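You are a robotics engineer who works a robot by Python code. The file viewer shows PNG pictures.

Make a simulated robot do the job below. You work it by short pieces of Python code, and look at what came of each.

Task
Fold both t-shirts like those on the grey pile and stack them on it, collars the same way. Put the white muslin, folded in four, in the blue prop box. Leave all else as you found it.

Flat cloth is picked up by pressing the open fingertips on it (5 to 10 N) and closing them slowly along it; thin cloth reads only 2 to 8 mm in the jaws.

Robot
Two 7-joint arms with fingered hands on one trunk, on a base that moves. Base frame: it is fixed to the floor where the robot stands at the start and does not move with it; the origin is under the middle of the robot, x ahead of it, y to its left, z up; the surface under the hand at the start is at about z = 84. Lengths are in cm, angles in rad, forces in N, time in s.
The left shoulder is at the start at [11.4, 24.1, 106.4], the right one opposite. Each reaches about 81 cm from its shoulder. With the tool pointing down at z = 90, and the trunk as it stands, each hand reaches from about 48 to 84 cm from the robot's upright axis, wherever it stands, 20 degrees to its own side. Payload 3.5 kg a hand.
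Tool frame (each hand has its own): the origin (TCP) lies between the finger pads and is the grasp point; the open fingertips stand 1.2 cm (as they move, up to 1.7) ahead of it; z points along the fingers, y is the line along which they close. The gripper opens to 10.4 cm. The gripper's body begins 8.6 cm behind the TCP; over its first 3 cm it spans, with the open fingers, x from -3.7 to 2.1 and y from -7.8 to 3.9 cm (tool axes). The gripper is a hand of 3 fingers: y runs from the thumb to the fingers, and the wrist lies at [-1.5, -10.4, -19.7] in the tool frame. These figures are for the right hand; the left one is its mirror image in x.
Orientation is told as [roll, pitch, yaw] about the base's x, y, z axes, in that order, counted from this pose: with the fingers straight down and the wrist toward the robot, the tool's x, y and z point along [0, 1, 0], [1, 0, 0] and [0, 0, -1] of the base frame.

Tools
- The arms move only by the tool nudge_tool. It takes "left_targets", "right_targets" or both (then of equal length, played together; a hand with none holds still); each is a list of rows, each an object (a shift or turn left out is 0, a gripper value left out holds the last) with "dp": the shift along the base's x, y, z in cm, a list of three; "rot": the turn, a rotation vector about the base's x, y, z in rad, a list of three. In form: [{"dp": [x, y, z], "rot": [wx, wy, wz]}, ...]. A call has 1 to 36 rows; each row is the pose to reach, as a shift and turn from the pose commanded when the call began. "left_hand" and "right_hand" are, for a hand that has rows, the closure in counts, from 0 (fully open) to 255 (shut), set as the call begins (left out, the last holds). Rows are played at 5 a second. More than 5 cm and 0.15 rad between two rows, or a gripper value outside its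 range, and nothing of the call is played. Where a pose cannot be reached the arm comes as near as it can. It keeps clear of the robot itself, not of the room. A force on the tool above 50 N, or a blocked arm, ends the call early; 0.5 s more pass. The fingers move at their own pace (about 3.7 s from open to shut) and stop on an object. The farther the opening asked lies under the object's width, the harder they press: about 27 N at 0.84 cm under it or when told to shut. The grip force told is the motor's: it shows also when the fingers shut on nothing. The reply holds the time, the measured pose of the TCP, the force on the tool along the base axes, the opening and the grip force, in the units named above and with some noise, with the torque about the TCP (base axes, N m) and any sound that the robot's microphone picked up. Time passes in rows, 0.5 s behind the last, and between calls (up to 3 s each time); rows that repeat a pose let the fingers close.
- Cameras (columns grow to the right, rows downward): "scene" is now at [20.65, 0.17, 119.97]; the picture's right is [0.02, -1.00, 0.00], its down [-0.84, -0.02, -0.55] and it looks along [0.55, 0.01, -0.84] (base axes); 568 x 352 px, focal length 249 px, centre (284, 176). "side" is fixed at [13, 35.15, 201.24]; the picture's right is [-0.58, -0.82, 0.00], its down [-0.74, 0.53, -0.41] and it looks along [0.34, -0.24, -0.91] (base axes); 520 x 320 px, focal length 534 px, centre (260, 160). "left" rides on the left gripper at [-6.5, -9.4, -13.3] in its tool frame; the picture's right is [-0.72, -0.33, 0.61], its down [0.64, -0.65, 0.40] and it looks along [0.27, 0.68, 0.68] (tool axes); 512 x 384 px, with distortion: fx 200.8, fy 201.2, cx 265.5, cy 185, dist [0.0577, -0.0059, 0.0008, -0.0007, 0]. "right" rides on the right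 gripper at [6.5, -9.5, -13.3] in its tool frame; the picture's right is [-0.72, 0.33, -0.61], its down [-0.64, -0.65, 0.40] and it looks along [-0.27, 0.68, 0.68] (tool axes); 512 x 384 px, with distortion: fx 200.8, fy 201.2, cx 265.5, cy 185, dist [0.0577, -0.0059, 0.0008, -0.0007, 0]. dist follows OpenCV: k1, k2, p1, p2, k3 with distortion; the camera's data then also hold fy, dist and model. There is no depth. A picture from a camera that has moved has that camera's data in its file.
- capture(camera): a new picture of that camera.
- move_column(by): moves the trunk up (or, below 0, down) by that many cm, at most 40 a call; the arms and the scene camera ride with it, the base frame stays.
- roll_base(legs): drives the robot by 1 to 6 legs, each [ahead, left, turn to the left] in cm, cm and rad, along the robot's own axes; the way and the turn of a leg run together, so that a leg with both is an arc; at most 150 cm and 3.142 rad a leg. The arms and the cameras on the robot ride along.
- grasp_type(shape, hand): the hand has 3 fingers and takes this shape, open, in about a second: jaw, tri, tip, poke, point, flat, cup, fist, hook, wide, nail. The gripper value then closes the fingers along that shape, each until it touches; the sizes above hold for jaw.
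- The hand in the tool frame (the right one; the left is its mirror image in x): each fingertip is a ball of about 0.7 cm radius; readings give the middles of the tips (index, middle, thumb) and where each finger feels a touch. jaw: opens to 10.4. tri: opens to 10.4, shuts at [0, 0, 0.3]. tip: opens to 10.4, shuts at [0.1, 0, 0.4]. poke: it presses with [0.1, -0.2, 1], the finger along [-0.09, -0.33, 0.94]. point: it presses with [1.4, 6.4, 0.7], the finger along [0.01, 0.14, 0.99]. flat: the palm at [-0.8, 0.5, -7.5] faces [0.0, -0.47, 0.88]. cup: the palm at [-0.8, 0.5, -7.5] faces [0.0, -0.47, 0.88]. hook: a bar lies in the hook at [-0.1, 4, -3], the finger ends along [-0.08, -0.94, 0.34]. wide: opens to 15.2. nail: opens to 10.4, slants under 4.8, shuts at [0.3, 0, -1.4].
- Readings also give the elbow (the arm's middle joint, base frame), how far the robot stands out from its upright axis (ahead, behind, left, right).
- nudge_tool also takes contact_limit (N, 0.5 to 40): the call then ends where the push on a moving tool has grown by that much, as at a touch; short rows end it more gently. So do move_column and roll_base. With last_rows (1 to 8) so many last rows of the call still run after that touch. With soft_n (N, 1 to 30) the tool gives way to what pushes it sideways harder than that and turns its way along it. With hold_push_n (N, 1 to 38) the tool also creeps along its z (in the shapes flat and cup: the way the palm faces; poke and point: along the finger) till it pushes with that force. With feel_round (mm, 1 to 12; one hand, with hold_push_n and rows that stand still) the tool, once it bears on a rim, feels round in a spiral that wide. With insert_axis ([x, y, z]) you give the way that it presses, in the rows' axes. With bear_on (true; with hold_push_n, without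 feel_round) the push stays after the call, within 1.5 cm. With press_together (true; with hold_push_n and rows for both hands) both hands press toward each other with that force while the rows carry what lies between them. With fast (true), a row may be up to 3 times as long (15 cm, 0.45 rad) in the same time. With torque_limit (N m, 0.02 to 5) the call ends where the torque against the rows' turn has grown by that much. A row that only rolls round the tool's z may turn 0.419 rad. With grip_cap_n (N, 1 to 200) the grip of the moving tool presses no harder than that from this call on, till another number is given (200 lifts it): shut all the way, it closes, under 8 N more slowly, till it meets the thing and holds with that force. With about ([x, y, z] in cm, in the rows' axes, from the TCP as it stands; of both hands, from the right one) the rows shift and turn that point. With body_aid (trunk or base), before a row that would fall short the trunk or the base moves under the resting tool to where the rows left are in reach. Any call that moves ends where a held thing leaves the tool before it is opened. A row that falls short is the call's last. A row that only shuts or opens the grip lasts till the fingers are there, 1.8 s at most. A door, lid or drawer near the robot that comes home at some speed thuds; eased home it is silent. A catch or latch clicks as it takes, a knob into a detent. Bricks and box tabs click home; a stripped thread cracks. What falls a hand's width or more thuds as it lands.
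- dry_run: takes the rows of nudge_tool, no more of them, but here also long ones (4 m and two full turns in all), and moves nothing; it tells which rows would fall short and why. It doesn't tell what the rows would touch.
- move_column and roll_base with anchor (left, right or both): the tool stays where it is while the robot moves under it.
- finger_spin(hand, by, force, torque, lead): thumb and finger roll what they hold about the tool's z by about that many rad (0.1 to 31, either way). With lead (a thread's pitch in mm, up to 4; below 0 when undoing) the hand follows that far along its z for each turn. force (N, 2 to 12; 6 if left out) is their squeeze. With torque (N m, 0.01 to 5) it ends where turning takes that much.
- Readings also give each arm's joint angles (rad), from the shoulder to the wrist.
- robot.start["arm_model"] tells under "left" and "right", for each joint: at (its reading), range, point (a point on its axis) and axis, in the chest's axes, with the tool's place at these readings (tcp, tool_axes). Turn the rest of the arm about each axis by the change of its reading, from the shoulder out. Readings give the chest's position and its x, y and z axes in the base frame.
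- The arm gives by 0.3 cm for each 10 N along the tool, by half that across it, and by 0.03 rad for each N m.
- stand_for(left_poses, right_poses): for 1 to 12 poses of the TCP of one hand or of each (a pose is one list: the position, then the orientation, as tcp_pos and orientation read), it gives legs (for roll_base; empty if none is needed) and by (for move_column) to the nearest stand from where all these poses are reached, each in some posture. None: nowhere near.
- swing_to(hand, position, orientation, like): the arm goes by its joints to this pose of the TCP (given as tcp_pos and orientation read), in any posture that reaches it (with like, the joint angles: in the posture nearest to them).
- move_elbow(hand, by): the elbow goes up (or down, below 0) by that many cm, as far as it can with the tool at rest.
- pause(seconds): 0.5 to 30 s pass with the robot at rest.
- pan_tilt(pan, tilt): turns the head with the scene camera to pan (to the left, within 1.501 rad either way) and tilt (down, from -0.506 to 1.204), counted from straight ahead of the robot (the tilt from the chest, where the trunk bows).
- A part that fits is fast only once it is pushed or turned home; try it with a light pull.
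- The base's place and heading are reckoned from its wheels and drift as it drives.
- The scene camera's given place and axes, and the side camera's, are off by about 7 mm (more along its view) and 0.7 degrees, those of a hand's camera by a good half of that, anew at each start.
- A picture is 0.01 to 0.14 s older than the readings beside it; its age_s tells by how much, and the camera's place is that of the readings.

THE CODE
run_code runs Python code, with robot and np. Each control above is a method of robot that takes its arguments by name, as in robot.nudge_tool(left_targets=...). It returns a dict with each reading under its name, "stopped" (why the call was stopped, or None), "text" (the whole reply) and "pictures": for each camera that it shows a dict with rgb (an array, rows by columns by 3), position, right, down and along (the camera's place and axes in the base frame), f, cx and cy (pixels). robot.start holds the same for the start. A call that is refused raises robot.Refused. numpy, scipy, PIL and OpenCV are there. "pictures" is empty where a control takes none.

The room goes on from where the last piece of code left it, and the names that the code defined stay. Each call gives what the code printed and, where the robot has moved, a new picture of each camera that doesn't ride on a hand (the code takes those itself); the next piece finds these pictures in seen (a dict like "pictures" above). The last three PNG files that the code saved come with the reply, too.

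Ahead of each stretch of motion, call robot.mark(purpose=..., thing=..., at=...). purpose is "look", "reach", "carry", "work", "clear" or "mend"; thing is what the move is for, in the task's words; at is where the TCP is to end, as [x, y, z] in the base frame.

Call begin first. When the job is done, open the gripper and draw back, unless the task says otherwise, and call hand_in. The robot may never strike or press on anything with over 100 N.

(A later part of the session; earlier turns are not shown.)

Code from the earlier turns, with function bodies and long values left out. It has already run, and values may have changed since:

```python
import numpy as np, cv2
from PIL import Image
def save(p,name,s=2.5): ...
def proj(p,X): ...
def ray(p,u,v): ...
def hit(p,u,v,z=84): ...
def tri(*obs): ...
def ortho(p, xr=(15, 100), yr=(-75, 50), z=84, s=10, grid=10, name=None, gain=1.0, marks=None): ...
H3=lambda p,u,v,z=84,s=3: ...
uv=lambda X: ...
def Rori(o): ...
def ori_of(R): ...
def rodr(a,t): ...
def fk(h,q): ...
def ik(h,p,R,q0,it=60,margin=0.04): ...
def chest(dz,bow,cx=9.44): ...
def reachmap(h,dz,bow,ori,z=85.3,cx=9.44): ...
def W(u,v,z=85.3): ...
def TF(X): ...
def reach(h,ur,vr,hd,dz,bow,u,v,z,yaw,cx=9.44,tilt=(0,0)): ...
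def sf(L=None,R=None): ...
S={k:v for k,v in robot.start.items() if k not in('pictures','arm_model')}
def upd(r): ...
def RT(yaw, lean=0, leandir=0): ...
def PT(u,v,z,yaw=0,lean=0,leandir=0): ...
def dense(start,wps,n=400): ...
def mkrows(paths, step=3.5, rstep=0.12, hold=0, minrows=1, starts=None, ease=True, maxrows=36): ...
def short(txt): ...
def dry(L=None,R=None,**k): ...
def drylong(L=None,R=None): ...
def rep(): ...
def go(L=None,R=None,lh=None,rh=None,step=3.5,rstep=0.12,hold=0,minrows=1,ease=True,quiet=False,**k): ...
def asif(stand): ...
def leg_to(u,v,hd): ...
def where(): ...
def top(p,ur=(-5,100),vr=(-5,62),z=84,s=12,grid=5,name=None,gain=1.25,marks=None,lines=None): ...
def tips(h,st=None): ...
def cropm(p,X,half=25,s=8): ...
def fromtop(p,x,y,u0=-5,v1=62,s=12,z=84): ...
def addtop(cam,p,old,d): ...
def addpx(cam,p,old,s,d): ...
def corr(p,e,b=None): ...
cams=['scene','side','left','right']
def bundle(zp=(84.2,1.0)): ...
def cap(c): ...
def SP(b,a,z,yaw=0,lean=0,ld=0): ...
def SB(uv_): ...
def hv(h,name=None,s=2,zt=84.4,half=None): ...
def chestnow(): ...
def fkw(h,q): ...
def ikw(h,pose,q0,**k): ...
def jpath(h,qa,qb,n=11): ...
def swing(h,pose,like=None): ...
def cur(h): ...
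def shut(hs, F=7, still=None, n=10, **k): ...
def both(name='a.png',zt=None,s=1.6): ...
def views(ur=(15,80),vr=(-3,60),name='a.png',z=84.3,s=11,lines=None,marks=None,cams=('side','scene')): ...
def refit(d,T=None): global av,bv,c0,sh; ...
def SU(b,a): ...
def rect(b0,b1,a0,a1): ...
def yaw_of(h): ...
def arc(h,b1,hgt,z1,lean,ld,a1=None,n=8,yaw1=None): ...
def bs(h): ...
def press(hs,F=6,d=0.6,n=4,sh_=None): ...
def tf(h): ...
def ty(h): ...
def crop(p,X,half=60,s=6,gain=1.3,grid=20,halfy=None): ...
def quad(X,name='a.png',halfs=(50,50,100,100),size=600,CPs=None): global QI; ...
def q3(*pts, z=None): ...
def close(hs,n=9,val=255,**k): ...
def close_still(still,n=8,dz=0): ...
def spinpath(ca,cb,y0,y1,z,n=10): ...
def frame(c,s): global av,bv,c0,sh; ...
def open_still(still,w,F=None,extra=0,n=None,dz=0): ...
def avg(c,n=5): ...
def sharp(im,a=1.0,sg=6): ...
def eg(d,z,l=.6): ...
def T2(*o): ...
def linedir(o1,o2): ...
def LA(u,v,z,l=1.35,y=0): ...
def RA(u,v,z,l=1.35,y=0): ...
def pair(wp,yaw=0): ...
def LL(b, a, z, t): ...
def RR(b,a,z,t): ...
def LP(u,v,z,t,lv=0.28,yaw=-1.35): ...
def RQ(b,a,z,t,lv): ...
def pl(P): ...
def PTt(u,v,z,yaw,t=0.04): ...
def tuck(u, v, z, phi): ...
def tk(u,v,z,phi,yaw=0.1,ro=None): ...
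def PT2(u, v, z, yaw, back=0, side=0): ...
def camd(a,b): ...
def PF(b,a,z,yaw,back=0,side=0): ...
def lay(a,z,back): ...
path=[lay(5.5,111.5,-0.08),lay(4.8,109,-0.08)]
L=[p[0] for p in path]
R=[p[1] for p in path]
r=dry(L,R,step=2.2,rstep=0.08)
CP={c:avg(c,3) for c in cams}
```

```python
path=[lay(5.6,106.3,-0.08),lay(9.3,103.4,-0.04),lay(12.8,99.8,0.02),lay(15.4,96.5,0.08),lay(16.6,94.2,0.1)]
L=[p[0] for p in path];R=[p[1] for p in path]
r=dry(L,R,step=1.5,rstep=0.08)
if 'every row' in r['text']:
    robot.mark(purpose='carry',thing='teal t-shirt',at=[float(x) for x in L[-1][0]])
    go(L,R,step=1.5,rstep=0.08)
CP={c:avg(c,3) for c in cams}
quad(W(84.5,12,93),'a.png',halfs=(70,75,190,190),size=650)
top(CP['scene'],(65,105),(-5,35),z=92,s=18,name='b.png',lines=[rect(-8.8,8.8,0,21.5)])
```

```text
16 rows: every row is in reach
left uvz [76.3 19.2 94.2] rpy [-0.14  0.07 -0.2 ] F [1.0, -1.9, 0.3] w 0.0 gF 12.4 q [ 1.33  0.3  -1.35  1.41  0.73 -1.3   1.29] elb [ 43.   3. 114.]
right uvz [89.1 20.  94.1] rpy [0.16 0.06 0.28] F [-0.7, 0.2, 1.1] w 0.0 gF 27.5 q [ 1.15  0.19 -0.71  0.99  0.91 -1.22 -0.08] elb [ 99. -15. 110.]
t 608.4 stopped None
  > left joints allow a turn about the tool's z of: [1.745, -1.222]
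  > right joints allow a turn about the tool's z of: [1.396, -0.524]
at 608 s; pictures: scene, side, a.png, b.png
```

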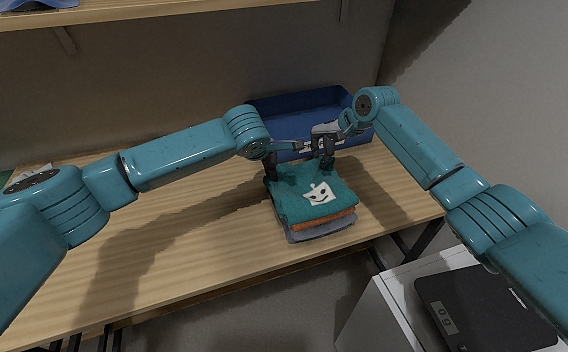

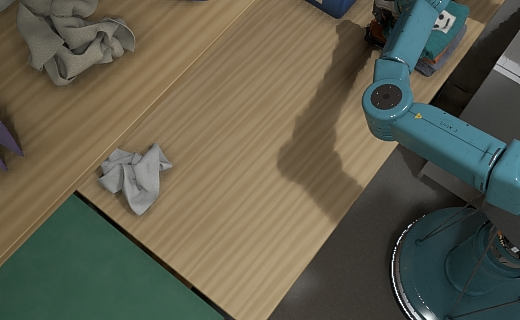

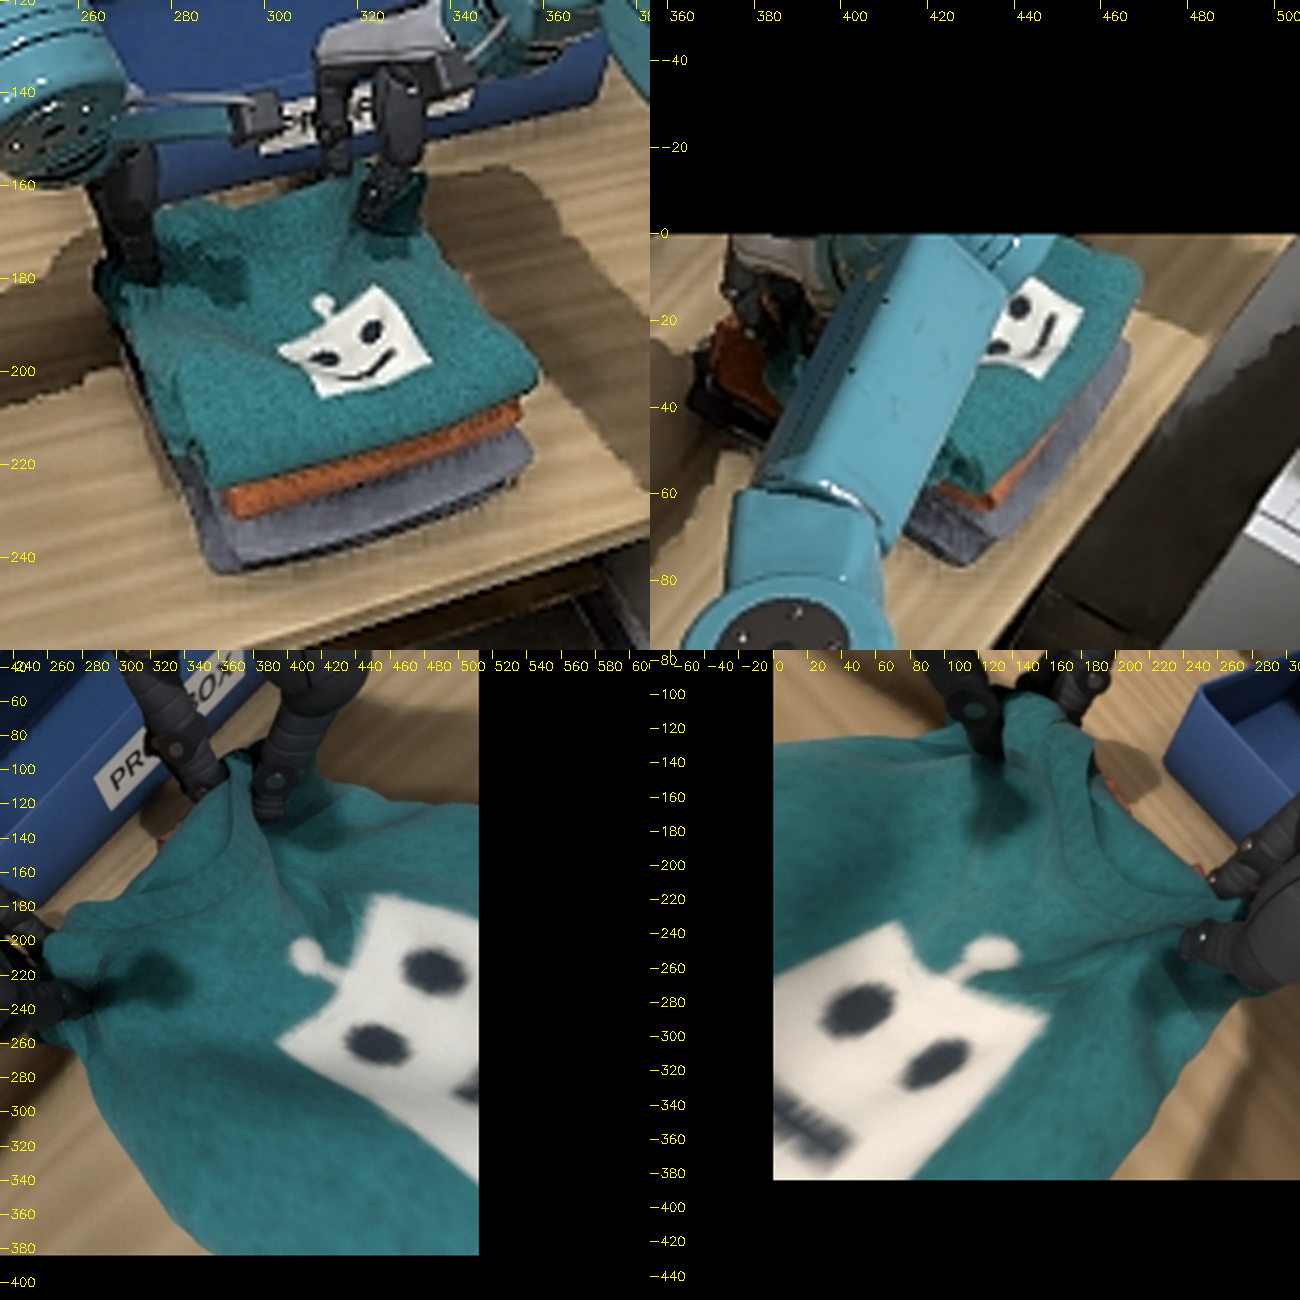

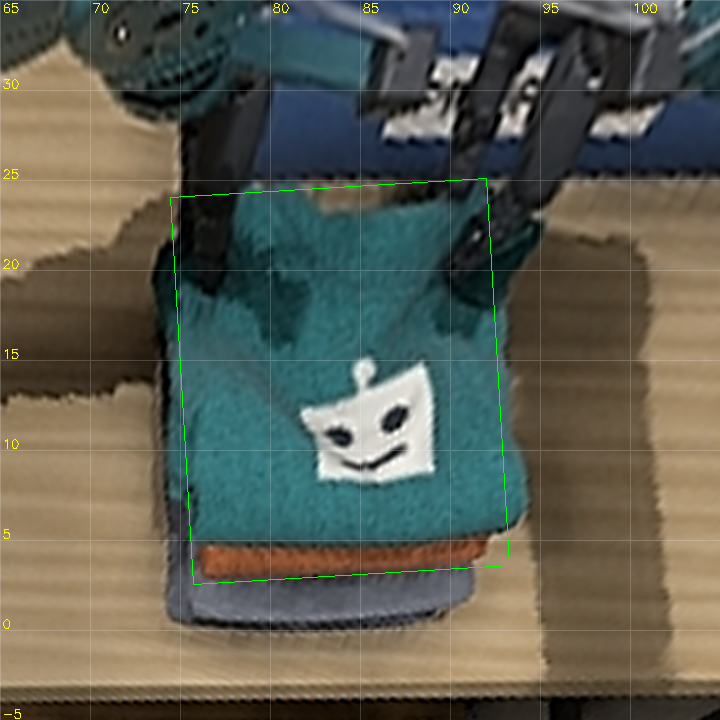

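```python
path=[lay(16.8,92.3,0.1)]
go([p[0] for p in path],[p[1] for p in path],step=0.8,contact_limit=4)
both('b.png')
```

```text
left uvz [76.2 19.4 92.3] rpy [-0.15  0.07 -0.19] F [1.2, -1.0, 1.5] w 0.0 gF 11.9 q [ 1.3   0.29 -1.36  1.38  0.71 -1.26  1.28] elb [ 44.   3. 113.]
right uvz [89.  20.3 92.5] rpy [0.17 0.06 0.28] F [0.0, 1.3, 2.4] w 0.0 gF 26.9 q [ 1.14  0.17 -0.71  0.93  0.92 -1.18 -0.11] elb [ 98. -15. 110.]
t 609.6 stopped None
  > left joints allow a turn about the tool's z of: [1.571, -1.222]
  > right joints allow a turn about the tool's z of: [1.396, -0.349]
at 610 s; pictures: scene, side, b.png
```

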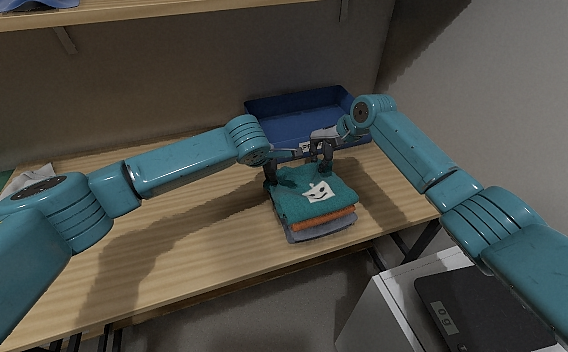

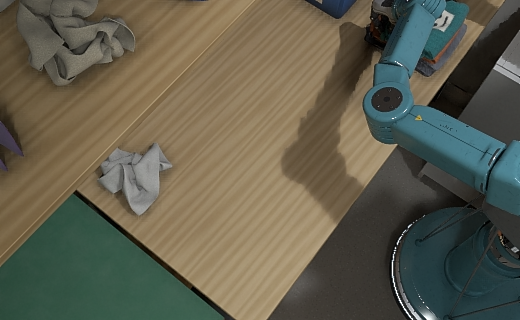

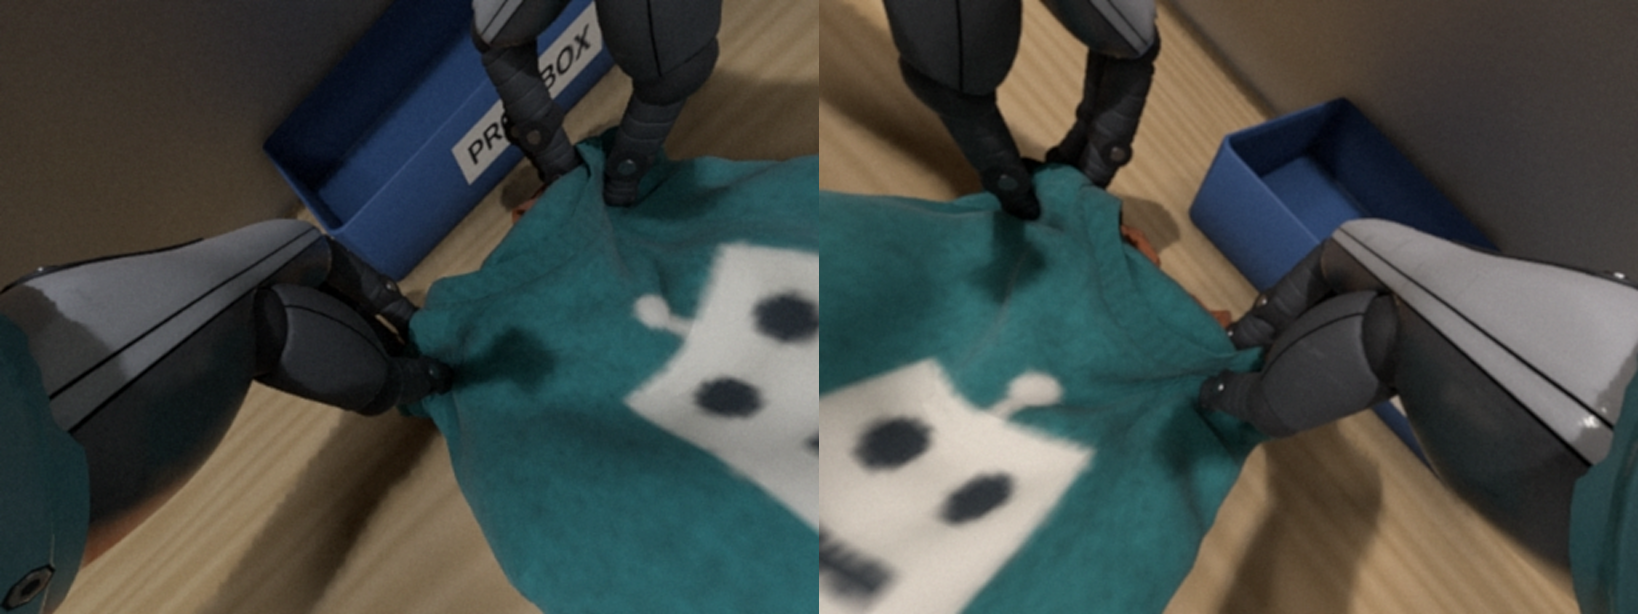

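```python
robot.mark(purpose='clear',thing='teal t-shirt',at=[float(x) for x in lay(18,102,0.1)[0][0]])
open_still({'left':-1,'right':-1},4.0,dz=1.0)
path=[lay(19.3,96.5,0.1),lay(17.5,102,0.1)]
L=[p[0] for p in path];R=[p[1] for p in path]
L[-1]=PF(-10,17.5,102,-0.26,0.1,-0.13);R[-1]=PF(8,16.5,102,0.22,0.05,0.14)
r=dry(L,R,step=2)
if 'every row' in r['text']: go(L,R,step=2)
CP={c:avg(c,3) for c in cams}
quad(W(84.5,14,93),'a.png',halfs=(70,75,190,190),size=650)
top(CP['scene'],(65,105),(-5,35),z=93,s=18,name='b.png',lines=[rect(-8.8,8.8,0,21.5)])
```

```text
left uvz [76.6 21.3 93.3] rpy [-0.15  0.07 -0.19] F [0.7, -0.3, 0.1] w 3.95 gF 0.0 q [ 1.34  0.26 -1.37  1.28  0.75 -1.22  1.23] elb [ 45.   3. 114.]
right uvz [88.5 22.2 93.4] rpy [0.16 0.06 0.28] F [-0.5, -0.2, 0.3] w 4.2 gF 0.0 q [ 1.22  0.09 -0.7   0.75  0.92 -1.14 -0.18] elb [ 96. -14. 112.]
t 611.9 stopped None
  > left joints allow a turn about the tool's z of: [1.396, -1.047]
  > right joints allow a turn about the tool's z of: [1.222, -0.175]
6 rows: every row is in reach
left uvz [ 73.5  20.  102. ] rpy [-0.15  0.07 -0.2 ] F [0.6, -1.1, 0.3] w 3.95 gF 0.1 q [ 1.45  0.39 -1.29  1.52  0.87 -1.41  1.23] elb [ 41.   4. 118.]
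right uvz [ 91.5  20.1 102. ] rpy [0.15 0.01 0.27] F [-0.2, 0.5, 0.0] w 4.18 gF 0.0 q [ 1.24  0.24 -0.65  1.07  0.95 -1.34 -0.06] elb [100. -15. 113.]
t 614.1 stopped None
  > left joints allow a turn about the tool's z of: [1.745, -1.396]
  > right joints allow a turn about the tool's z of: [1.571, -0.524]
at 614 s; pictures: scene, side, a.png, b.png
```

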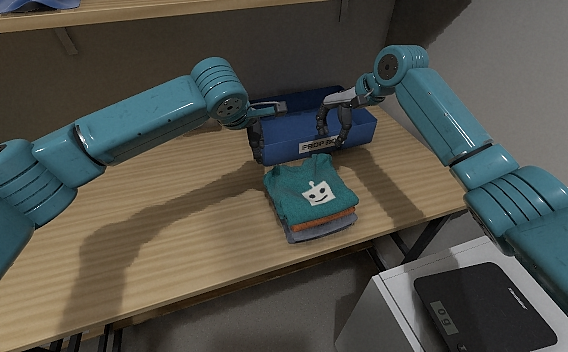

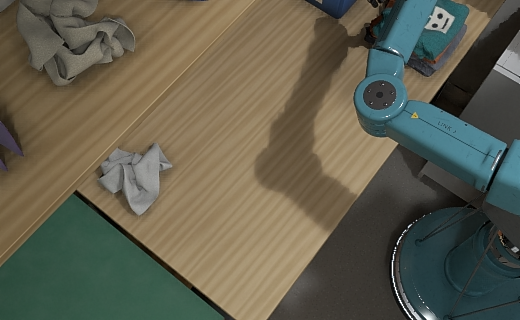

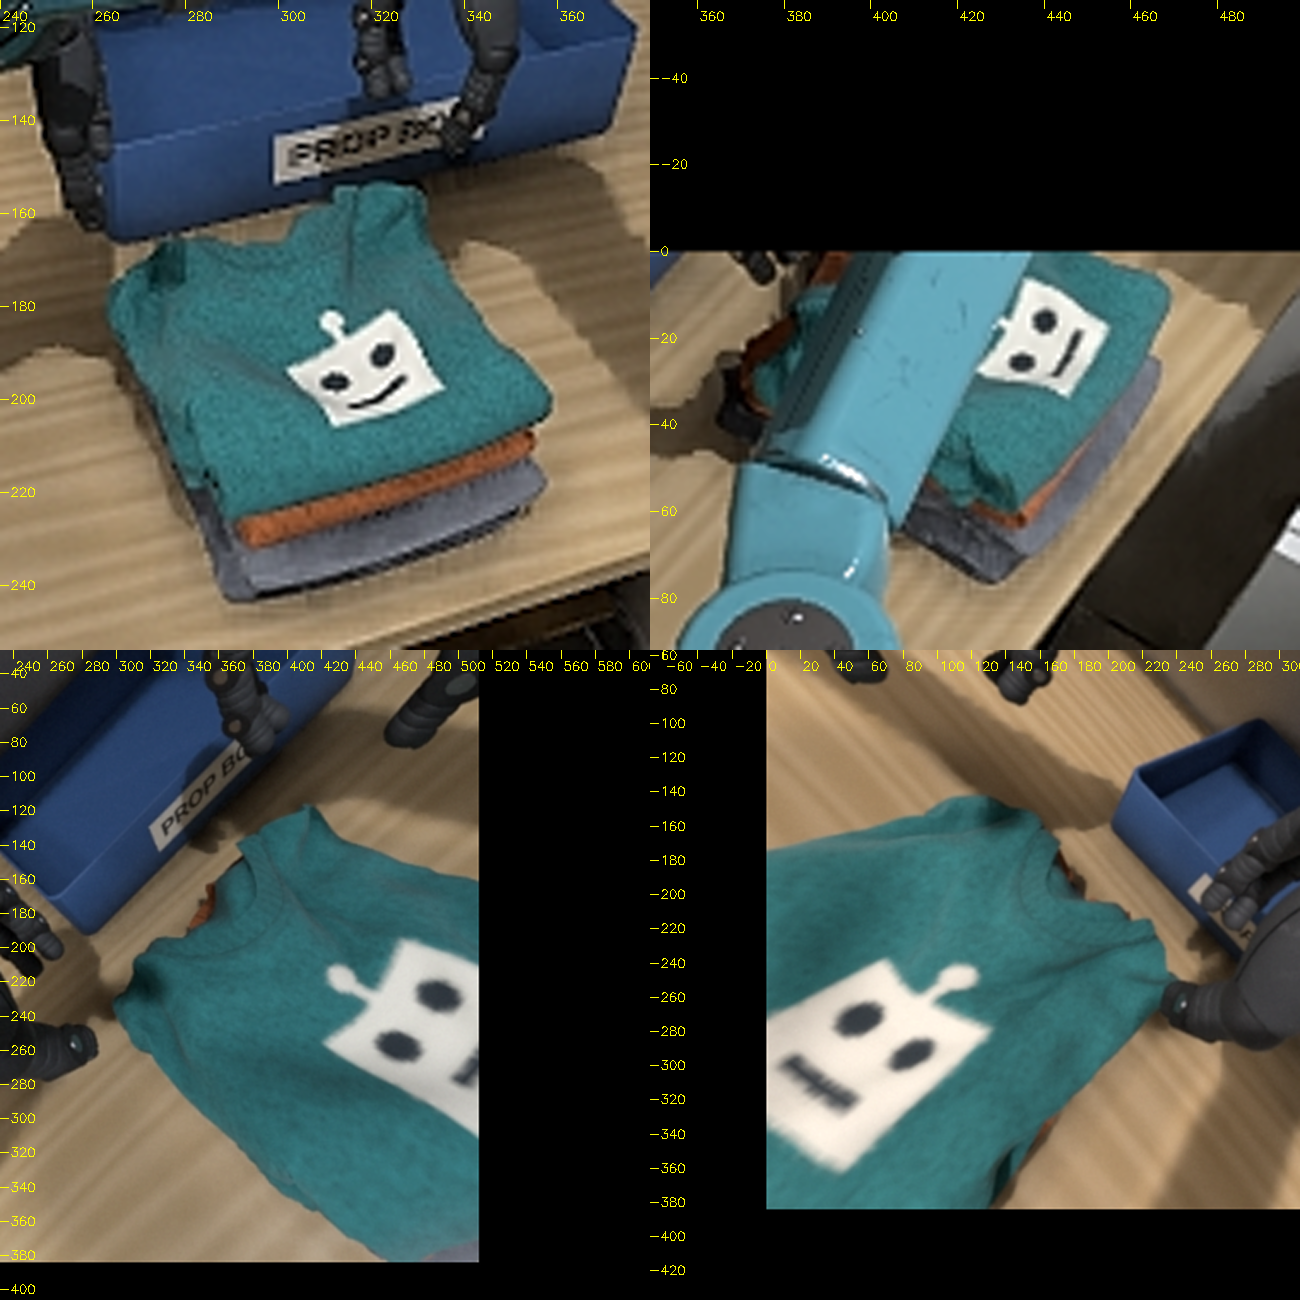

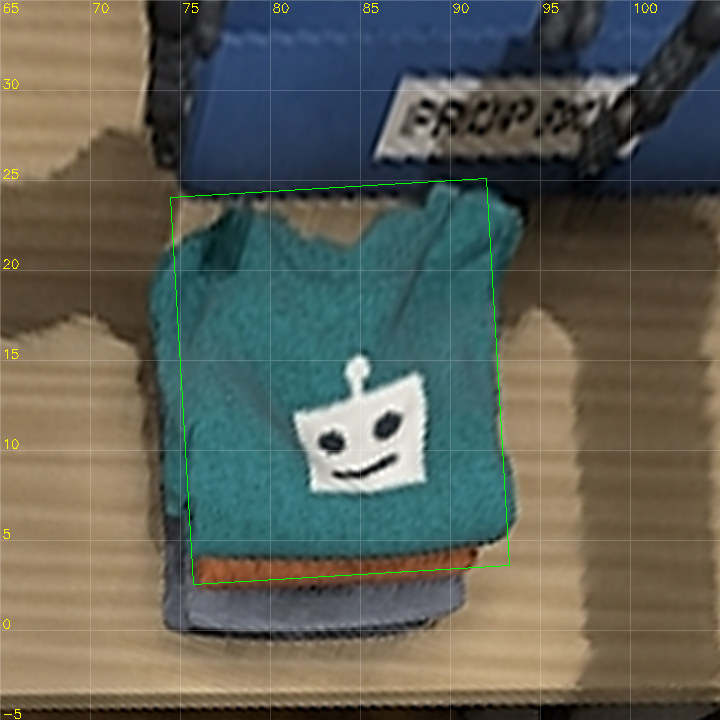

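```python
print('antenna',q3((333,322),(340,978),(958,976)))
print('printTL',q3((289,368),(325,1043),(889,960)),'printTR',q3((392,311),(402,940),(990,1028)))
print('collarR',q3((336,187),(240,843),(1128,920)),'shoulderR',q3((424,200),(308,806),(1168,975)))
print('collarL',q3((215,243),(150,940),(1058,843)),'shoulderL',q3((110,300),(115,1005),(960,798)))
views((-5,30),(28,63),'a.png',85,18)
```

```text
antenna (array([84.3, 13.3, 94.3]), array([0.04, 0.  , 0.04]))
printTL (array([81.5, 11.9, 93.1]), array([0.03, 0.11, 0.09])) printTR (array([87.4, 12.8, 94.7]), array([0.06, 0.04, 0.1 ]))
collarR (array([87.6, 21.4, 96.3]), array([0.05, 0.47, 0.43])) shoulderR (array([92.4, 20.8, 95. ]), array([0.7 , 0.35, 0.55]))
collarL (array([80.1, 22.5, 93.4]), array([0.69, 0.59, 0.13])) shoulderL (array([74. , 20.6, 92.7]), array([0.37, 0.92, 0.6 ]))
at 614 s; pictures: a.png
```

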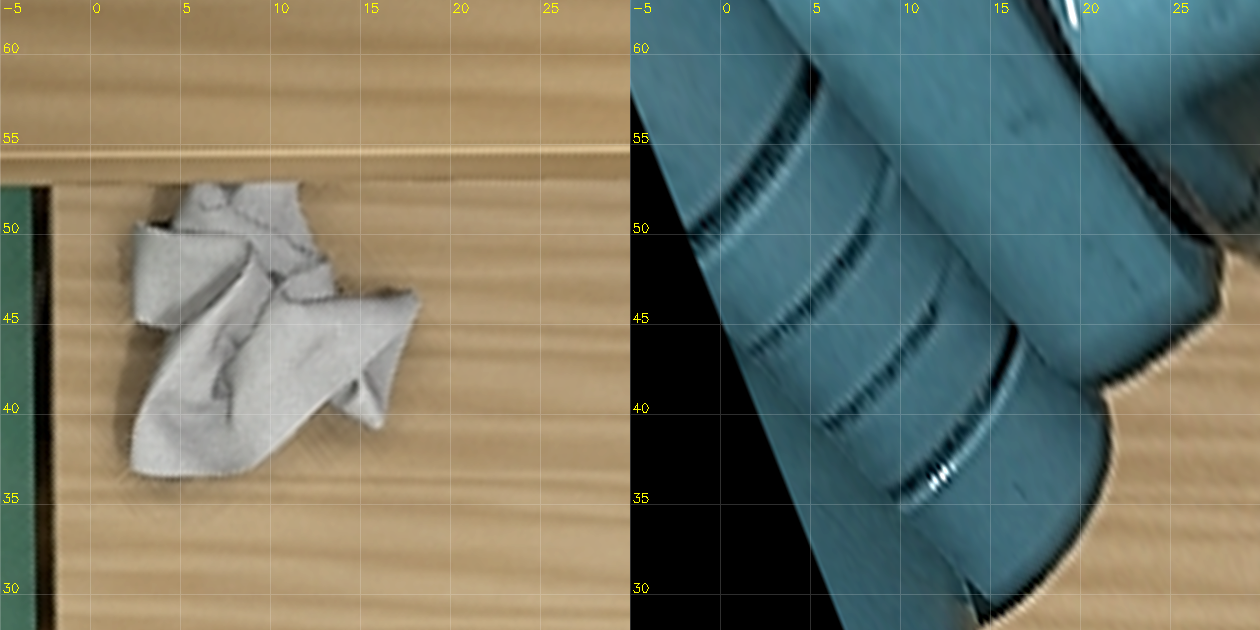

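```python
R=[PT2(89.5,18.6,99,0.2,0.0,0.05),PT2(88.6,17.6,94.0,0.15,-0.05,0.0)]
r=dry(R=R,step=1.8)
robot.mark(purpose='work',thing='teal t-shirt, smoothing the right shoulder',at=[float(x) for x in W(88.3,19.6,92.5)])
go(R=R,rh=206,step=1.8,hold=1)
print([TF(t).round(1) for t in tips('right')])
CP={c:avg(c,2) for c in cams}
both('b.png')
```

```text
7 rows: every row is in reach
left uvz [ 73.4  20.  102. ] rpy [-0.15  0.07 -0.2 ] F [0.7, -0.3, 0.6] w 3.95 gF 0.1 q [ 1.46  0.39 -1.29  1.52  0.87 -1.41  1.23] elb [ 41.   4. 118.]
right uvz [88.5 17.6 94. ] rpy [-0.   -0.05  0.16] F [-1.0, -0.3, 0.9] w 1.89 gF 0.0 q [ 1.    0.3  -0.79  1.42  0.63 -1.22  0.26] elb [101. -19. 106.]
t 616.0 stopped None
  > right joints allow a turn about the tool's z of: [1.745, -1.222]
[array([87.7, 19.2, 93.7]), array([89.3, 19.5, 93.9]), array([88.8, 15.9, 93.6])]
at 616 s; pictures: scene, side, b.png
```

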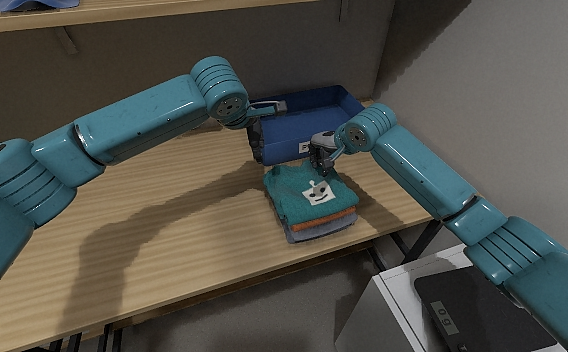

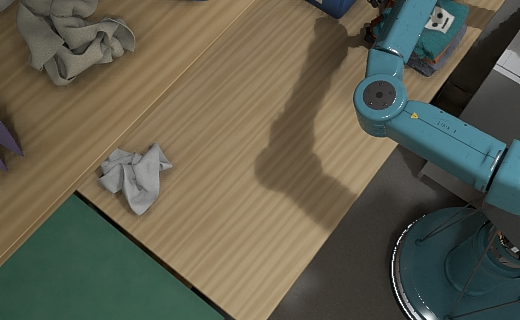

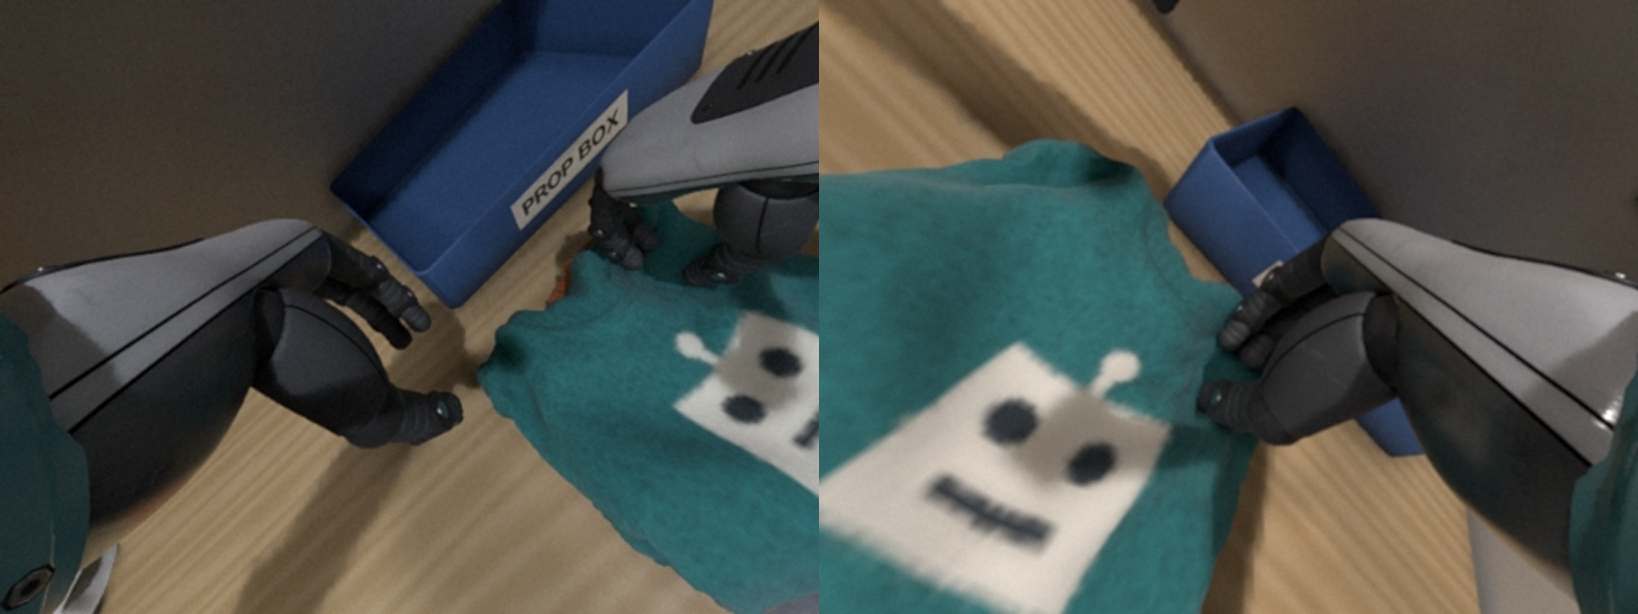

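```python
go(R=[PT2(88.6,17.8,91.9,0.15,0.0,0.0)],step=1.0,contact_limit=4)
open_still({'right':-1},4.4,dz=-0.2)
p=tf('right')
robot.mark(purpose='clear',thing='teal t-shirt',at=[float(x) for x in W(88,17,103)])
go(R=[PT2(88.4,19.3,96,0.15,0,0),PT2(88,17,103,0.1,0,0.05)],step=2.2)
CP={c:avg(c,3) for c in cams}
quad(W(84.5,14,93),'a.png',halfs=(70,75,190,190),size=650)
top(CP['scene'],(65,105),(-5,35),z=93,s=18,name='b.png',lines=[rect(-8.8,8.8,0,21.5)])
```

```text
left uvz [ 73.5  20.  102. ] rpy [-0.15  0.07 -0.2 ] F [0.7, -0.4, 0.4] w 3.95 gF 0.0 q [ 1.46  0.39 -1.29  1.52  0.87 -1.41  1.23] elb [ 41.   4. 118.]
right uvz [88.6 17.8 91.9] rpy [-0.01 -0.    0.15] F [0.7, -0.5, 2.9] w 1.95 gF 0.0 q [ 1.    0.27 -0.81  1.33  0.63 -1.21  0.24] elb [100. -19. 106.]
t 617.4 stopped None
  > right joints allow a turn about the tool's z of: [1.571, -1.047]
left uvz [ 73.4  20.  102. ] rpy [-0.15  0.07 -0.2 ] F [0.8, 0.0, 0.5] w 3.95 gF 0.0 q [ 1.46  0.39 -1.29  1.52  0.87 -1.41  1.23] elb [ 41.   4. 118.]
right uvz [88.4 19.1 91.7] rpy [-0.01 -0.    0.15] F [0.1, -0.6, 2.9] w 2.54 gF 1.3 q [ 1.03  0.24 -0.81  1.25  0.63 -1.18  0.22] elb [ 99. -18. 107.]
t 619.4 stopped None
  > right joints allow a turn about the tool's z of: [1.571, -0.873]
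left uvz [ 73.5  20.  102. ] rpy [-0.15  0.07 -0.2 ] F [0.7, -0.6, 0.7] w 3.95 gF 0.0 q [ 1.46  0.39 -1.29  1.52  0.87 -1.41  1.23] elb [ 41.   4. 118.]
right uvz [ 88.1  16.9 103.1] rpy [ 0.05 -0.01  0.11] F [0.3, 0.1, -0.1] w 4.39 gF 0.0 q [ 1.14  0.28 -0.72  1.47  0.71 -1.47  0.34] elb [101. -16. 110.]
t 621.4 stopped None
  > right joints allow a turn about the tool's z of: [1.745, -1.222]
at 621 s; pictures: scene, side, a.png, b.png
```

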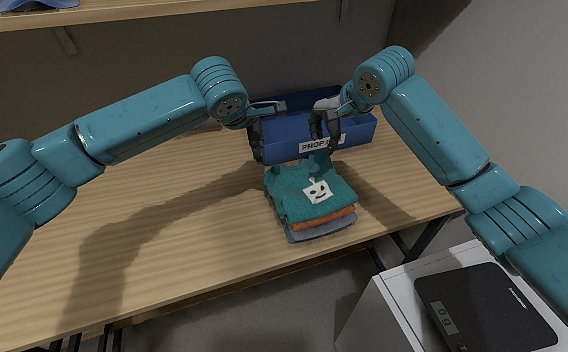

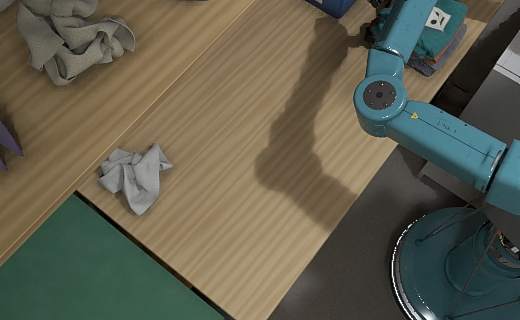

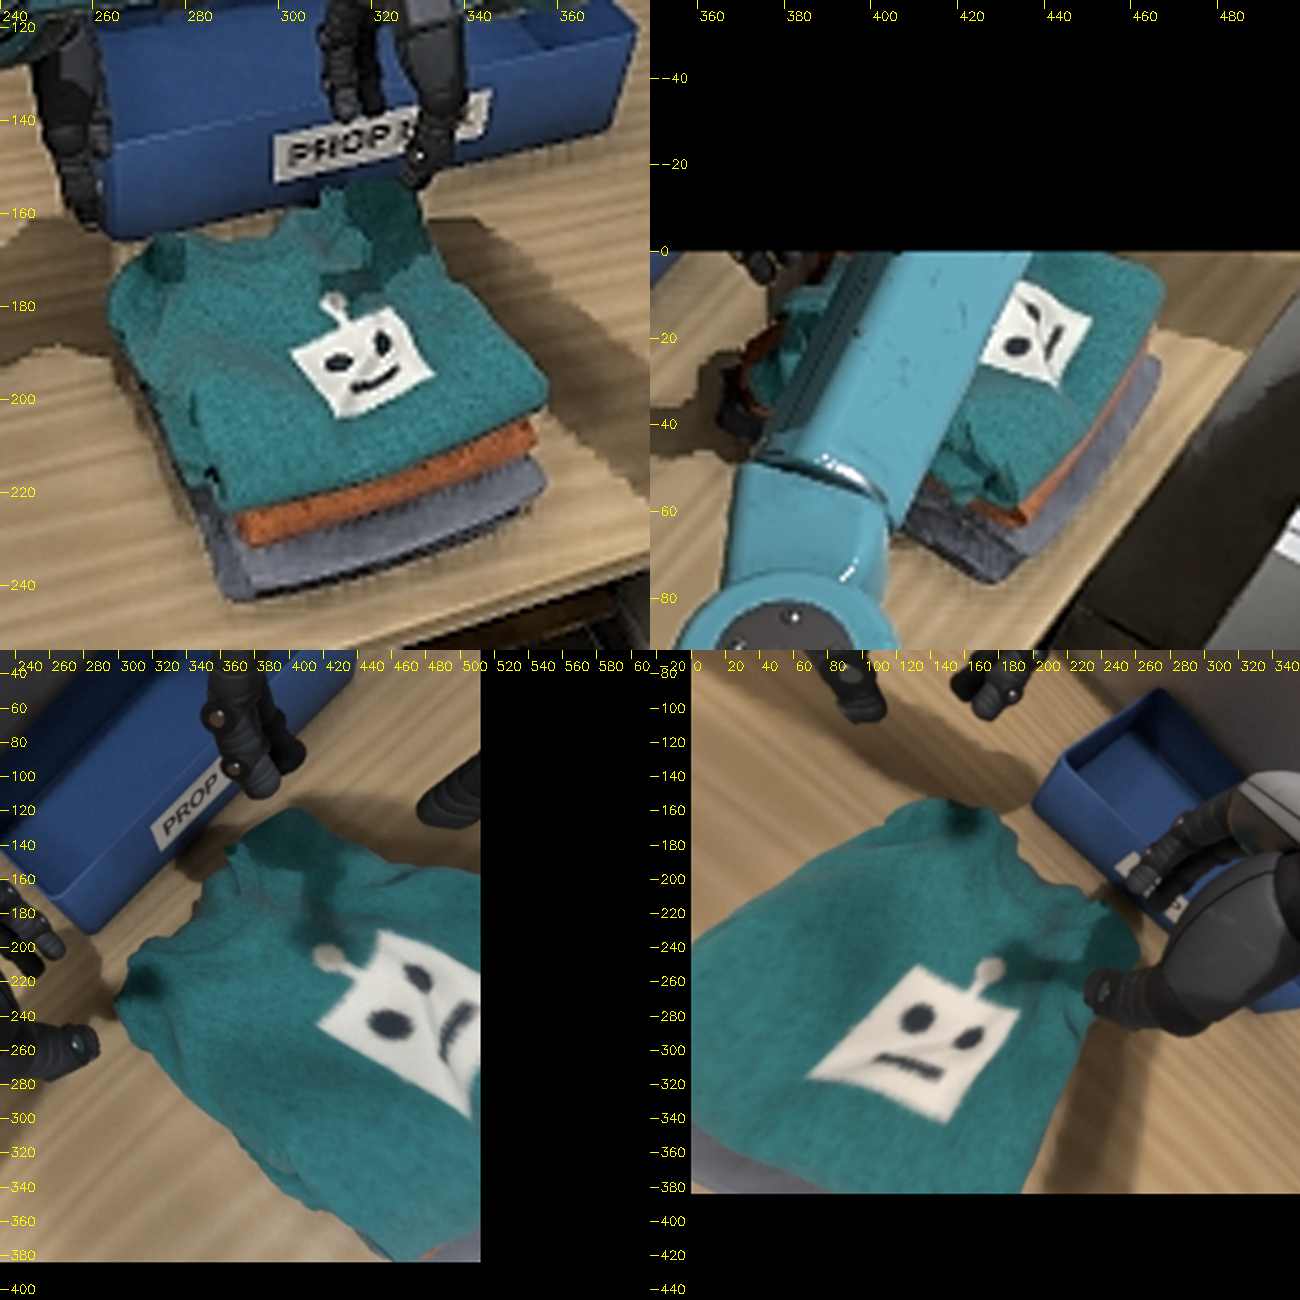

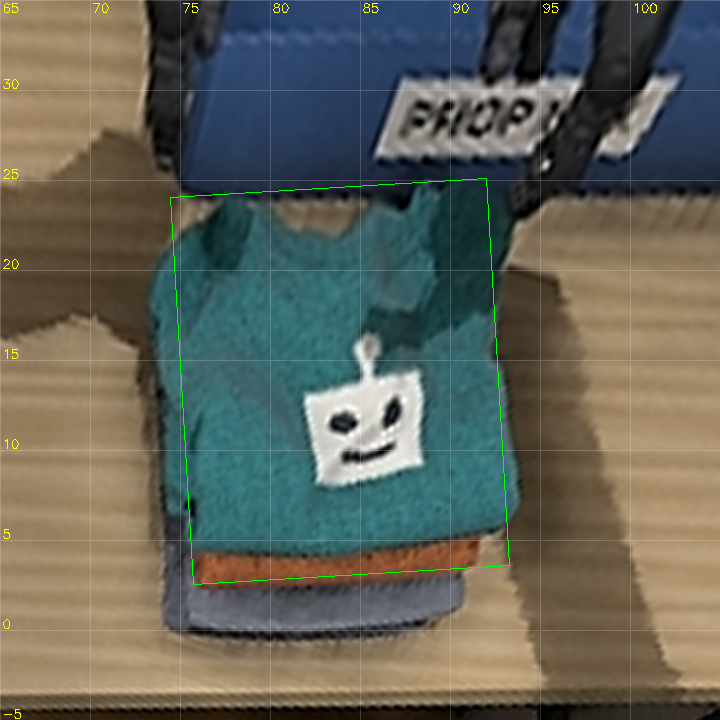

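```python
quad(W(92,44,88),'a.png',halfs=(90,75,150,150),size=650)
print(S['trunk travel left (down, up)'],S['chest'] if 'chest' in S else [k for k in S if 'chest' in k])
```

```text
[-32.9, 42.5] ['chest position', 'chest axes']
at 621 s; pictures: a.png
```

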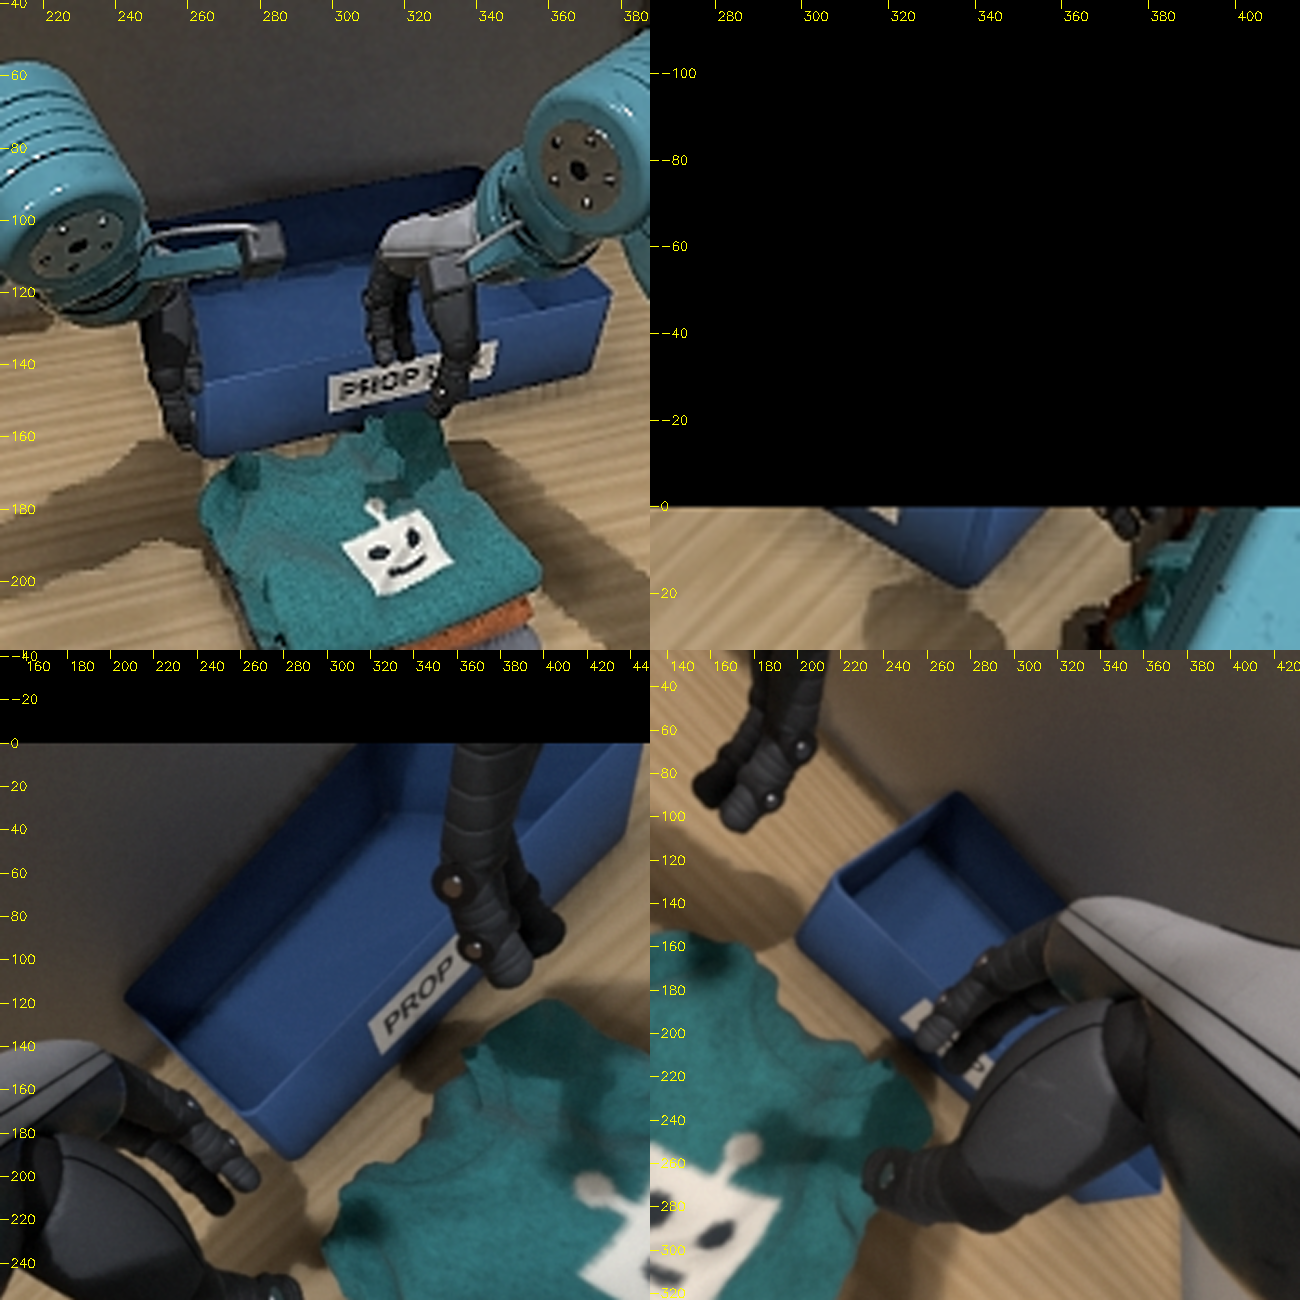

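```python
print('rim FL',q3((250,1115),(836,878),(195,385)),'rim BL',q3((125,997),(957,792)))
print('foot FL',q3((293,1160),z=84),q3((798,940),z=84),q3((205,457),z=84),'foot FR',q3((597,368),z=84),'rim FR',q3((611,292),z=92.3),'rim BR',q3((477,167),z=92.3))
print('floor BL',q3((168,1045),(925,845)), q3((168,1045),z=84.4),'floor BR',q3((395,815),z=84.4))
def reach_v(hand,u,z,yaw,back,side,stand,lo=30,hi=62):
    f=asif(stand)
    best=None
    for v in np.arange(36,56,2.0):
        p=f([PT2(u,v,z,yaw,back,side)])
        try: r=drylong(p if hand=='left' else None,p if hand=='right' else None)
        except Exception as e: print(e);break
        if 'every row' in r['text']: best=v
        else: return best,r['text'][:300]
    return best,''
import io,contextlib
for hand,u,yaw,back in [('left',81,-0.3,0),('left',81,-0.3,-0.3),('right',92,0,0),('right',92,0,-0.3),('right',86,0,-0.3)]:
    with contextlib.redirect_stdout(io.StringIO()): res=reach_v(hand,u,87,yaw,back,0,(64,-27.5,-0.3))
    print(hand,u,back,res)
```

```text
rim FL (array([76.7, 33.4, 92.8]), array([0.22, 0.27, 0.15])) rim BL (array([76.4, 59.4, 93.2]), array([0.04, 0.04]))
foot FL [76.9 33.7 84. ] [76.9 34.  84. ] [77. 34. 84.] foot FR [116.9  34.2  84. ] rim FR [116.7  35.   92.3] rim BR [116.3  61.9  92.3]
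floor BL (array([76.1, 69.4, 78.8]), array([0.31, 0.31])) [76.  60.3 84.4] floor BR [115.8  59.6  84.4]
left 81 0 (np.float64(38.0), 'left hand would fall short: row 1 (row 1: the arm is stretched; short by 0.6 cm and 0.0 rad; the last pose is in reach with the trunk moved by -10.0 cm; with body_aid the robot looks for a place from which the rows are in reach)\nleft fingertips at the last pose, as now bent (base frame): [[76.5, -42')
left 81 -0.3 (np.float64(42.0), 'left hand would fall short: row 1 (row 1: the arm is stretched; short by 0.8 cm and 0.017 rad; the last pose is in reach with the trunk moved by -10.0 cm; with body_aid the robot looks for a place from which the rows are in reach)\nleft fingertips at the last pose, as now bent (base frame): [[80.3, -')
right 92 0 (np.float64(36.0), 'right hand would fall short: row 1 (row 1: the arm is stretched; short by 1.2 cm and 0.0 rad; the last pose is in reach with the trunk moved by -15.0 cm; with body_aid the robot looks for a place from which the rows are in reach)\nright fingertips at the last pose, as now bent (base frame): [[77.5, -')
right 92 -0.3 (np.float64(40.0), 'right hand would fall short: row 1 (row 1: the arm is stretched; short by 1.1 cm and 0.017 rad; the last pose is in reach with the trunk moved by -10.0 cm; with body_aid the robot looks for a place from which the rows are in reach)\nright fingertips at the last pose, as now bent (base frame): [[81.3,')
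right 86 -0.3 (np.float64(40.0), 'right hand would fall short: row 1 (row 1: the arm is stretched; short by 0.9 cm and 0.017 rad; the last pose is in reach with the trunk moved by -10.0 cm; with body_aid the robot looks for a place from which the rows are in reach)\nright fingertips at the last pose, as now bent (base frame): [[79.7,')
at 621 s; pictures: scene, side
```

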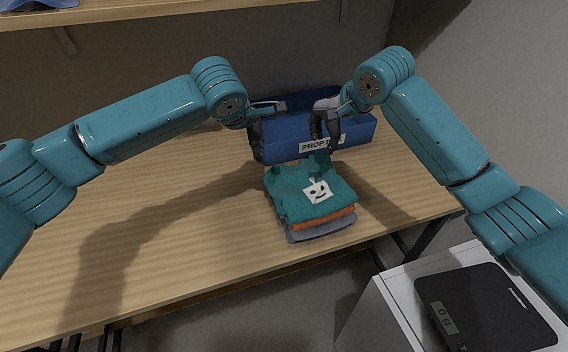

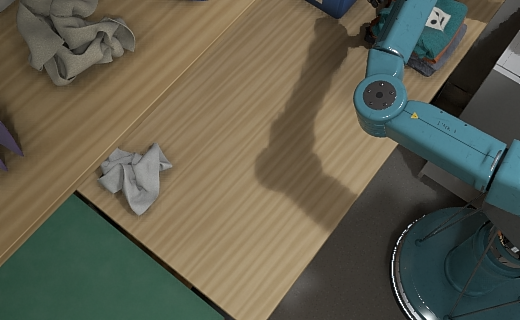

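```python
import re
def q_reach(hand,u,v,z,yaw,back,side,stand):
    p=asif(stand)([PT2(u,v,z,yaw,back,side)])
    with contextlib.redirect_stdout(io.StringIO()): r=drylong(p if hand=='left' else None,p if hand=='right' else None)
    t=r['text']
    if 'every row' in t: return 'ok'
    m=re.search(r'trunk moved by (-?[\d.]+)',t)
    return m.group(1) if m else 'NO'
for stand in [(64,-27.5,-0.3),(67,-27.5,-0.3)]:
  for hand,u,yaw,back in [('left',81,-0.3,-0.15),('left',81,-0.3,-0.3),('right',92,0,-0.15),('right',92,0,-0.3)]:
    print(stand,hand,back,[(v,q_reach(hand,u,v,87,yaw,back,0,stand)) for v in (44,46,48,50,52)])
```

```text
(64, -27.5, -0.3) left -0.15 [(44, '-15.0'), (46, '-20.0'), (48, '-20.0'), (50, '-25.0'), (52, '-20.0')]
(64, -27.5, -0.3) left -0.3 [(44, '-10.0'), (46, '-15.0'), (48, '-15.0'), (50, '-20.0'), (52, '-25.0')]
(64, -27.5, -0.3) right -0.15 [(44, '-20.0'), (46, '-25.0'), (48, '-30.0'), (50, '-25.0'), (52, '-30.0')]
(64, -27.5, -0.3) right -0.3 [(44, '-15.0'), (46, '-20.0'), (48, '-25.0'), (50, '-30.0'), (52, '-25.0')]
(67, -27.5, -0.3) left -0.15 [(44, '-10.0'), (46, '-15.0'), (48, '-20.0'), (50, '-20.0'), (52, '-25.0')]
(67, -27.5, -0.3) left -0.3 [(44, 'ok'), (46, '-10.0'), (48, '-15.0'), (50, '-15.0'), (52, '-20.0')]
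(67, -27.5, -0.3) right -0.15 [(44, '-20.0'), (46, '-25.0'), (48, '-30.0'), (50, '-25.0'), (52, '-30.0')]
(67, -27.5, -0.3) right -0.3 [(44, '-15.0'), (46, '-20.0'), (48, '-25.0'), (50, '-30.0'), (52, '-25.0')]
at 621 s; pictures: scene, side
```

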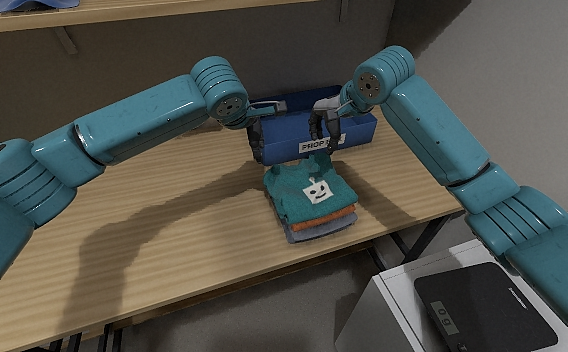

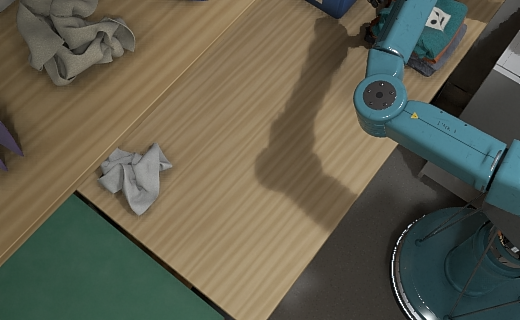

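```python
p=avg('side',10)
im,info=crop(p,W(9,45,85.5),50,11)
a=np.clip((im.astype(float)-70)*1.8,0,255).astype(np.uint8)
Image.fromarray(a).save('a.png')
```

```text
at 621 s; pictures: a.png
```

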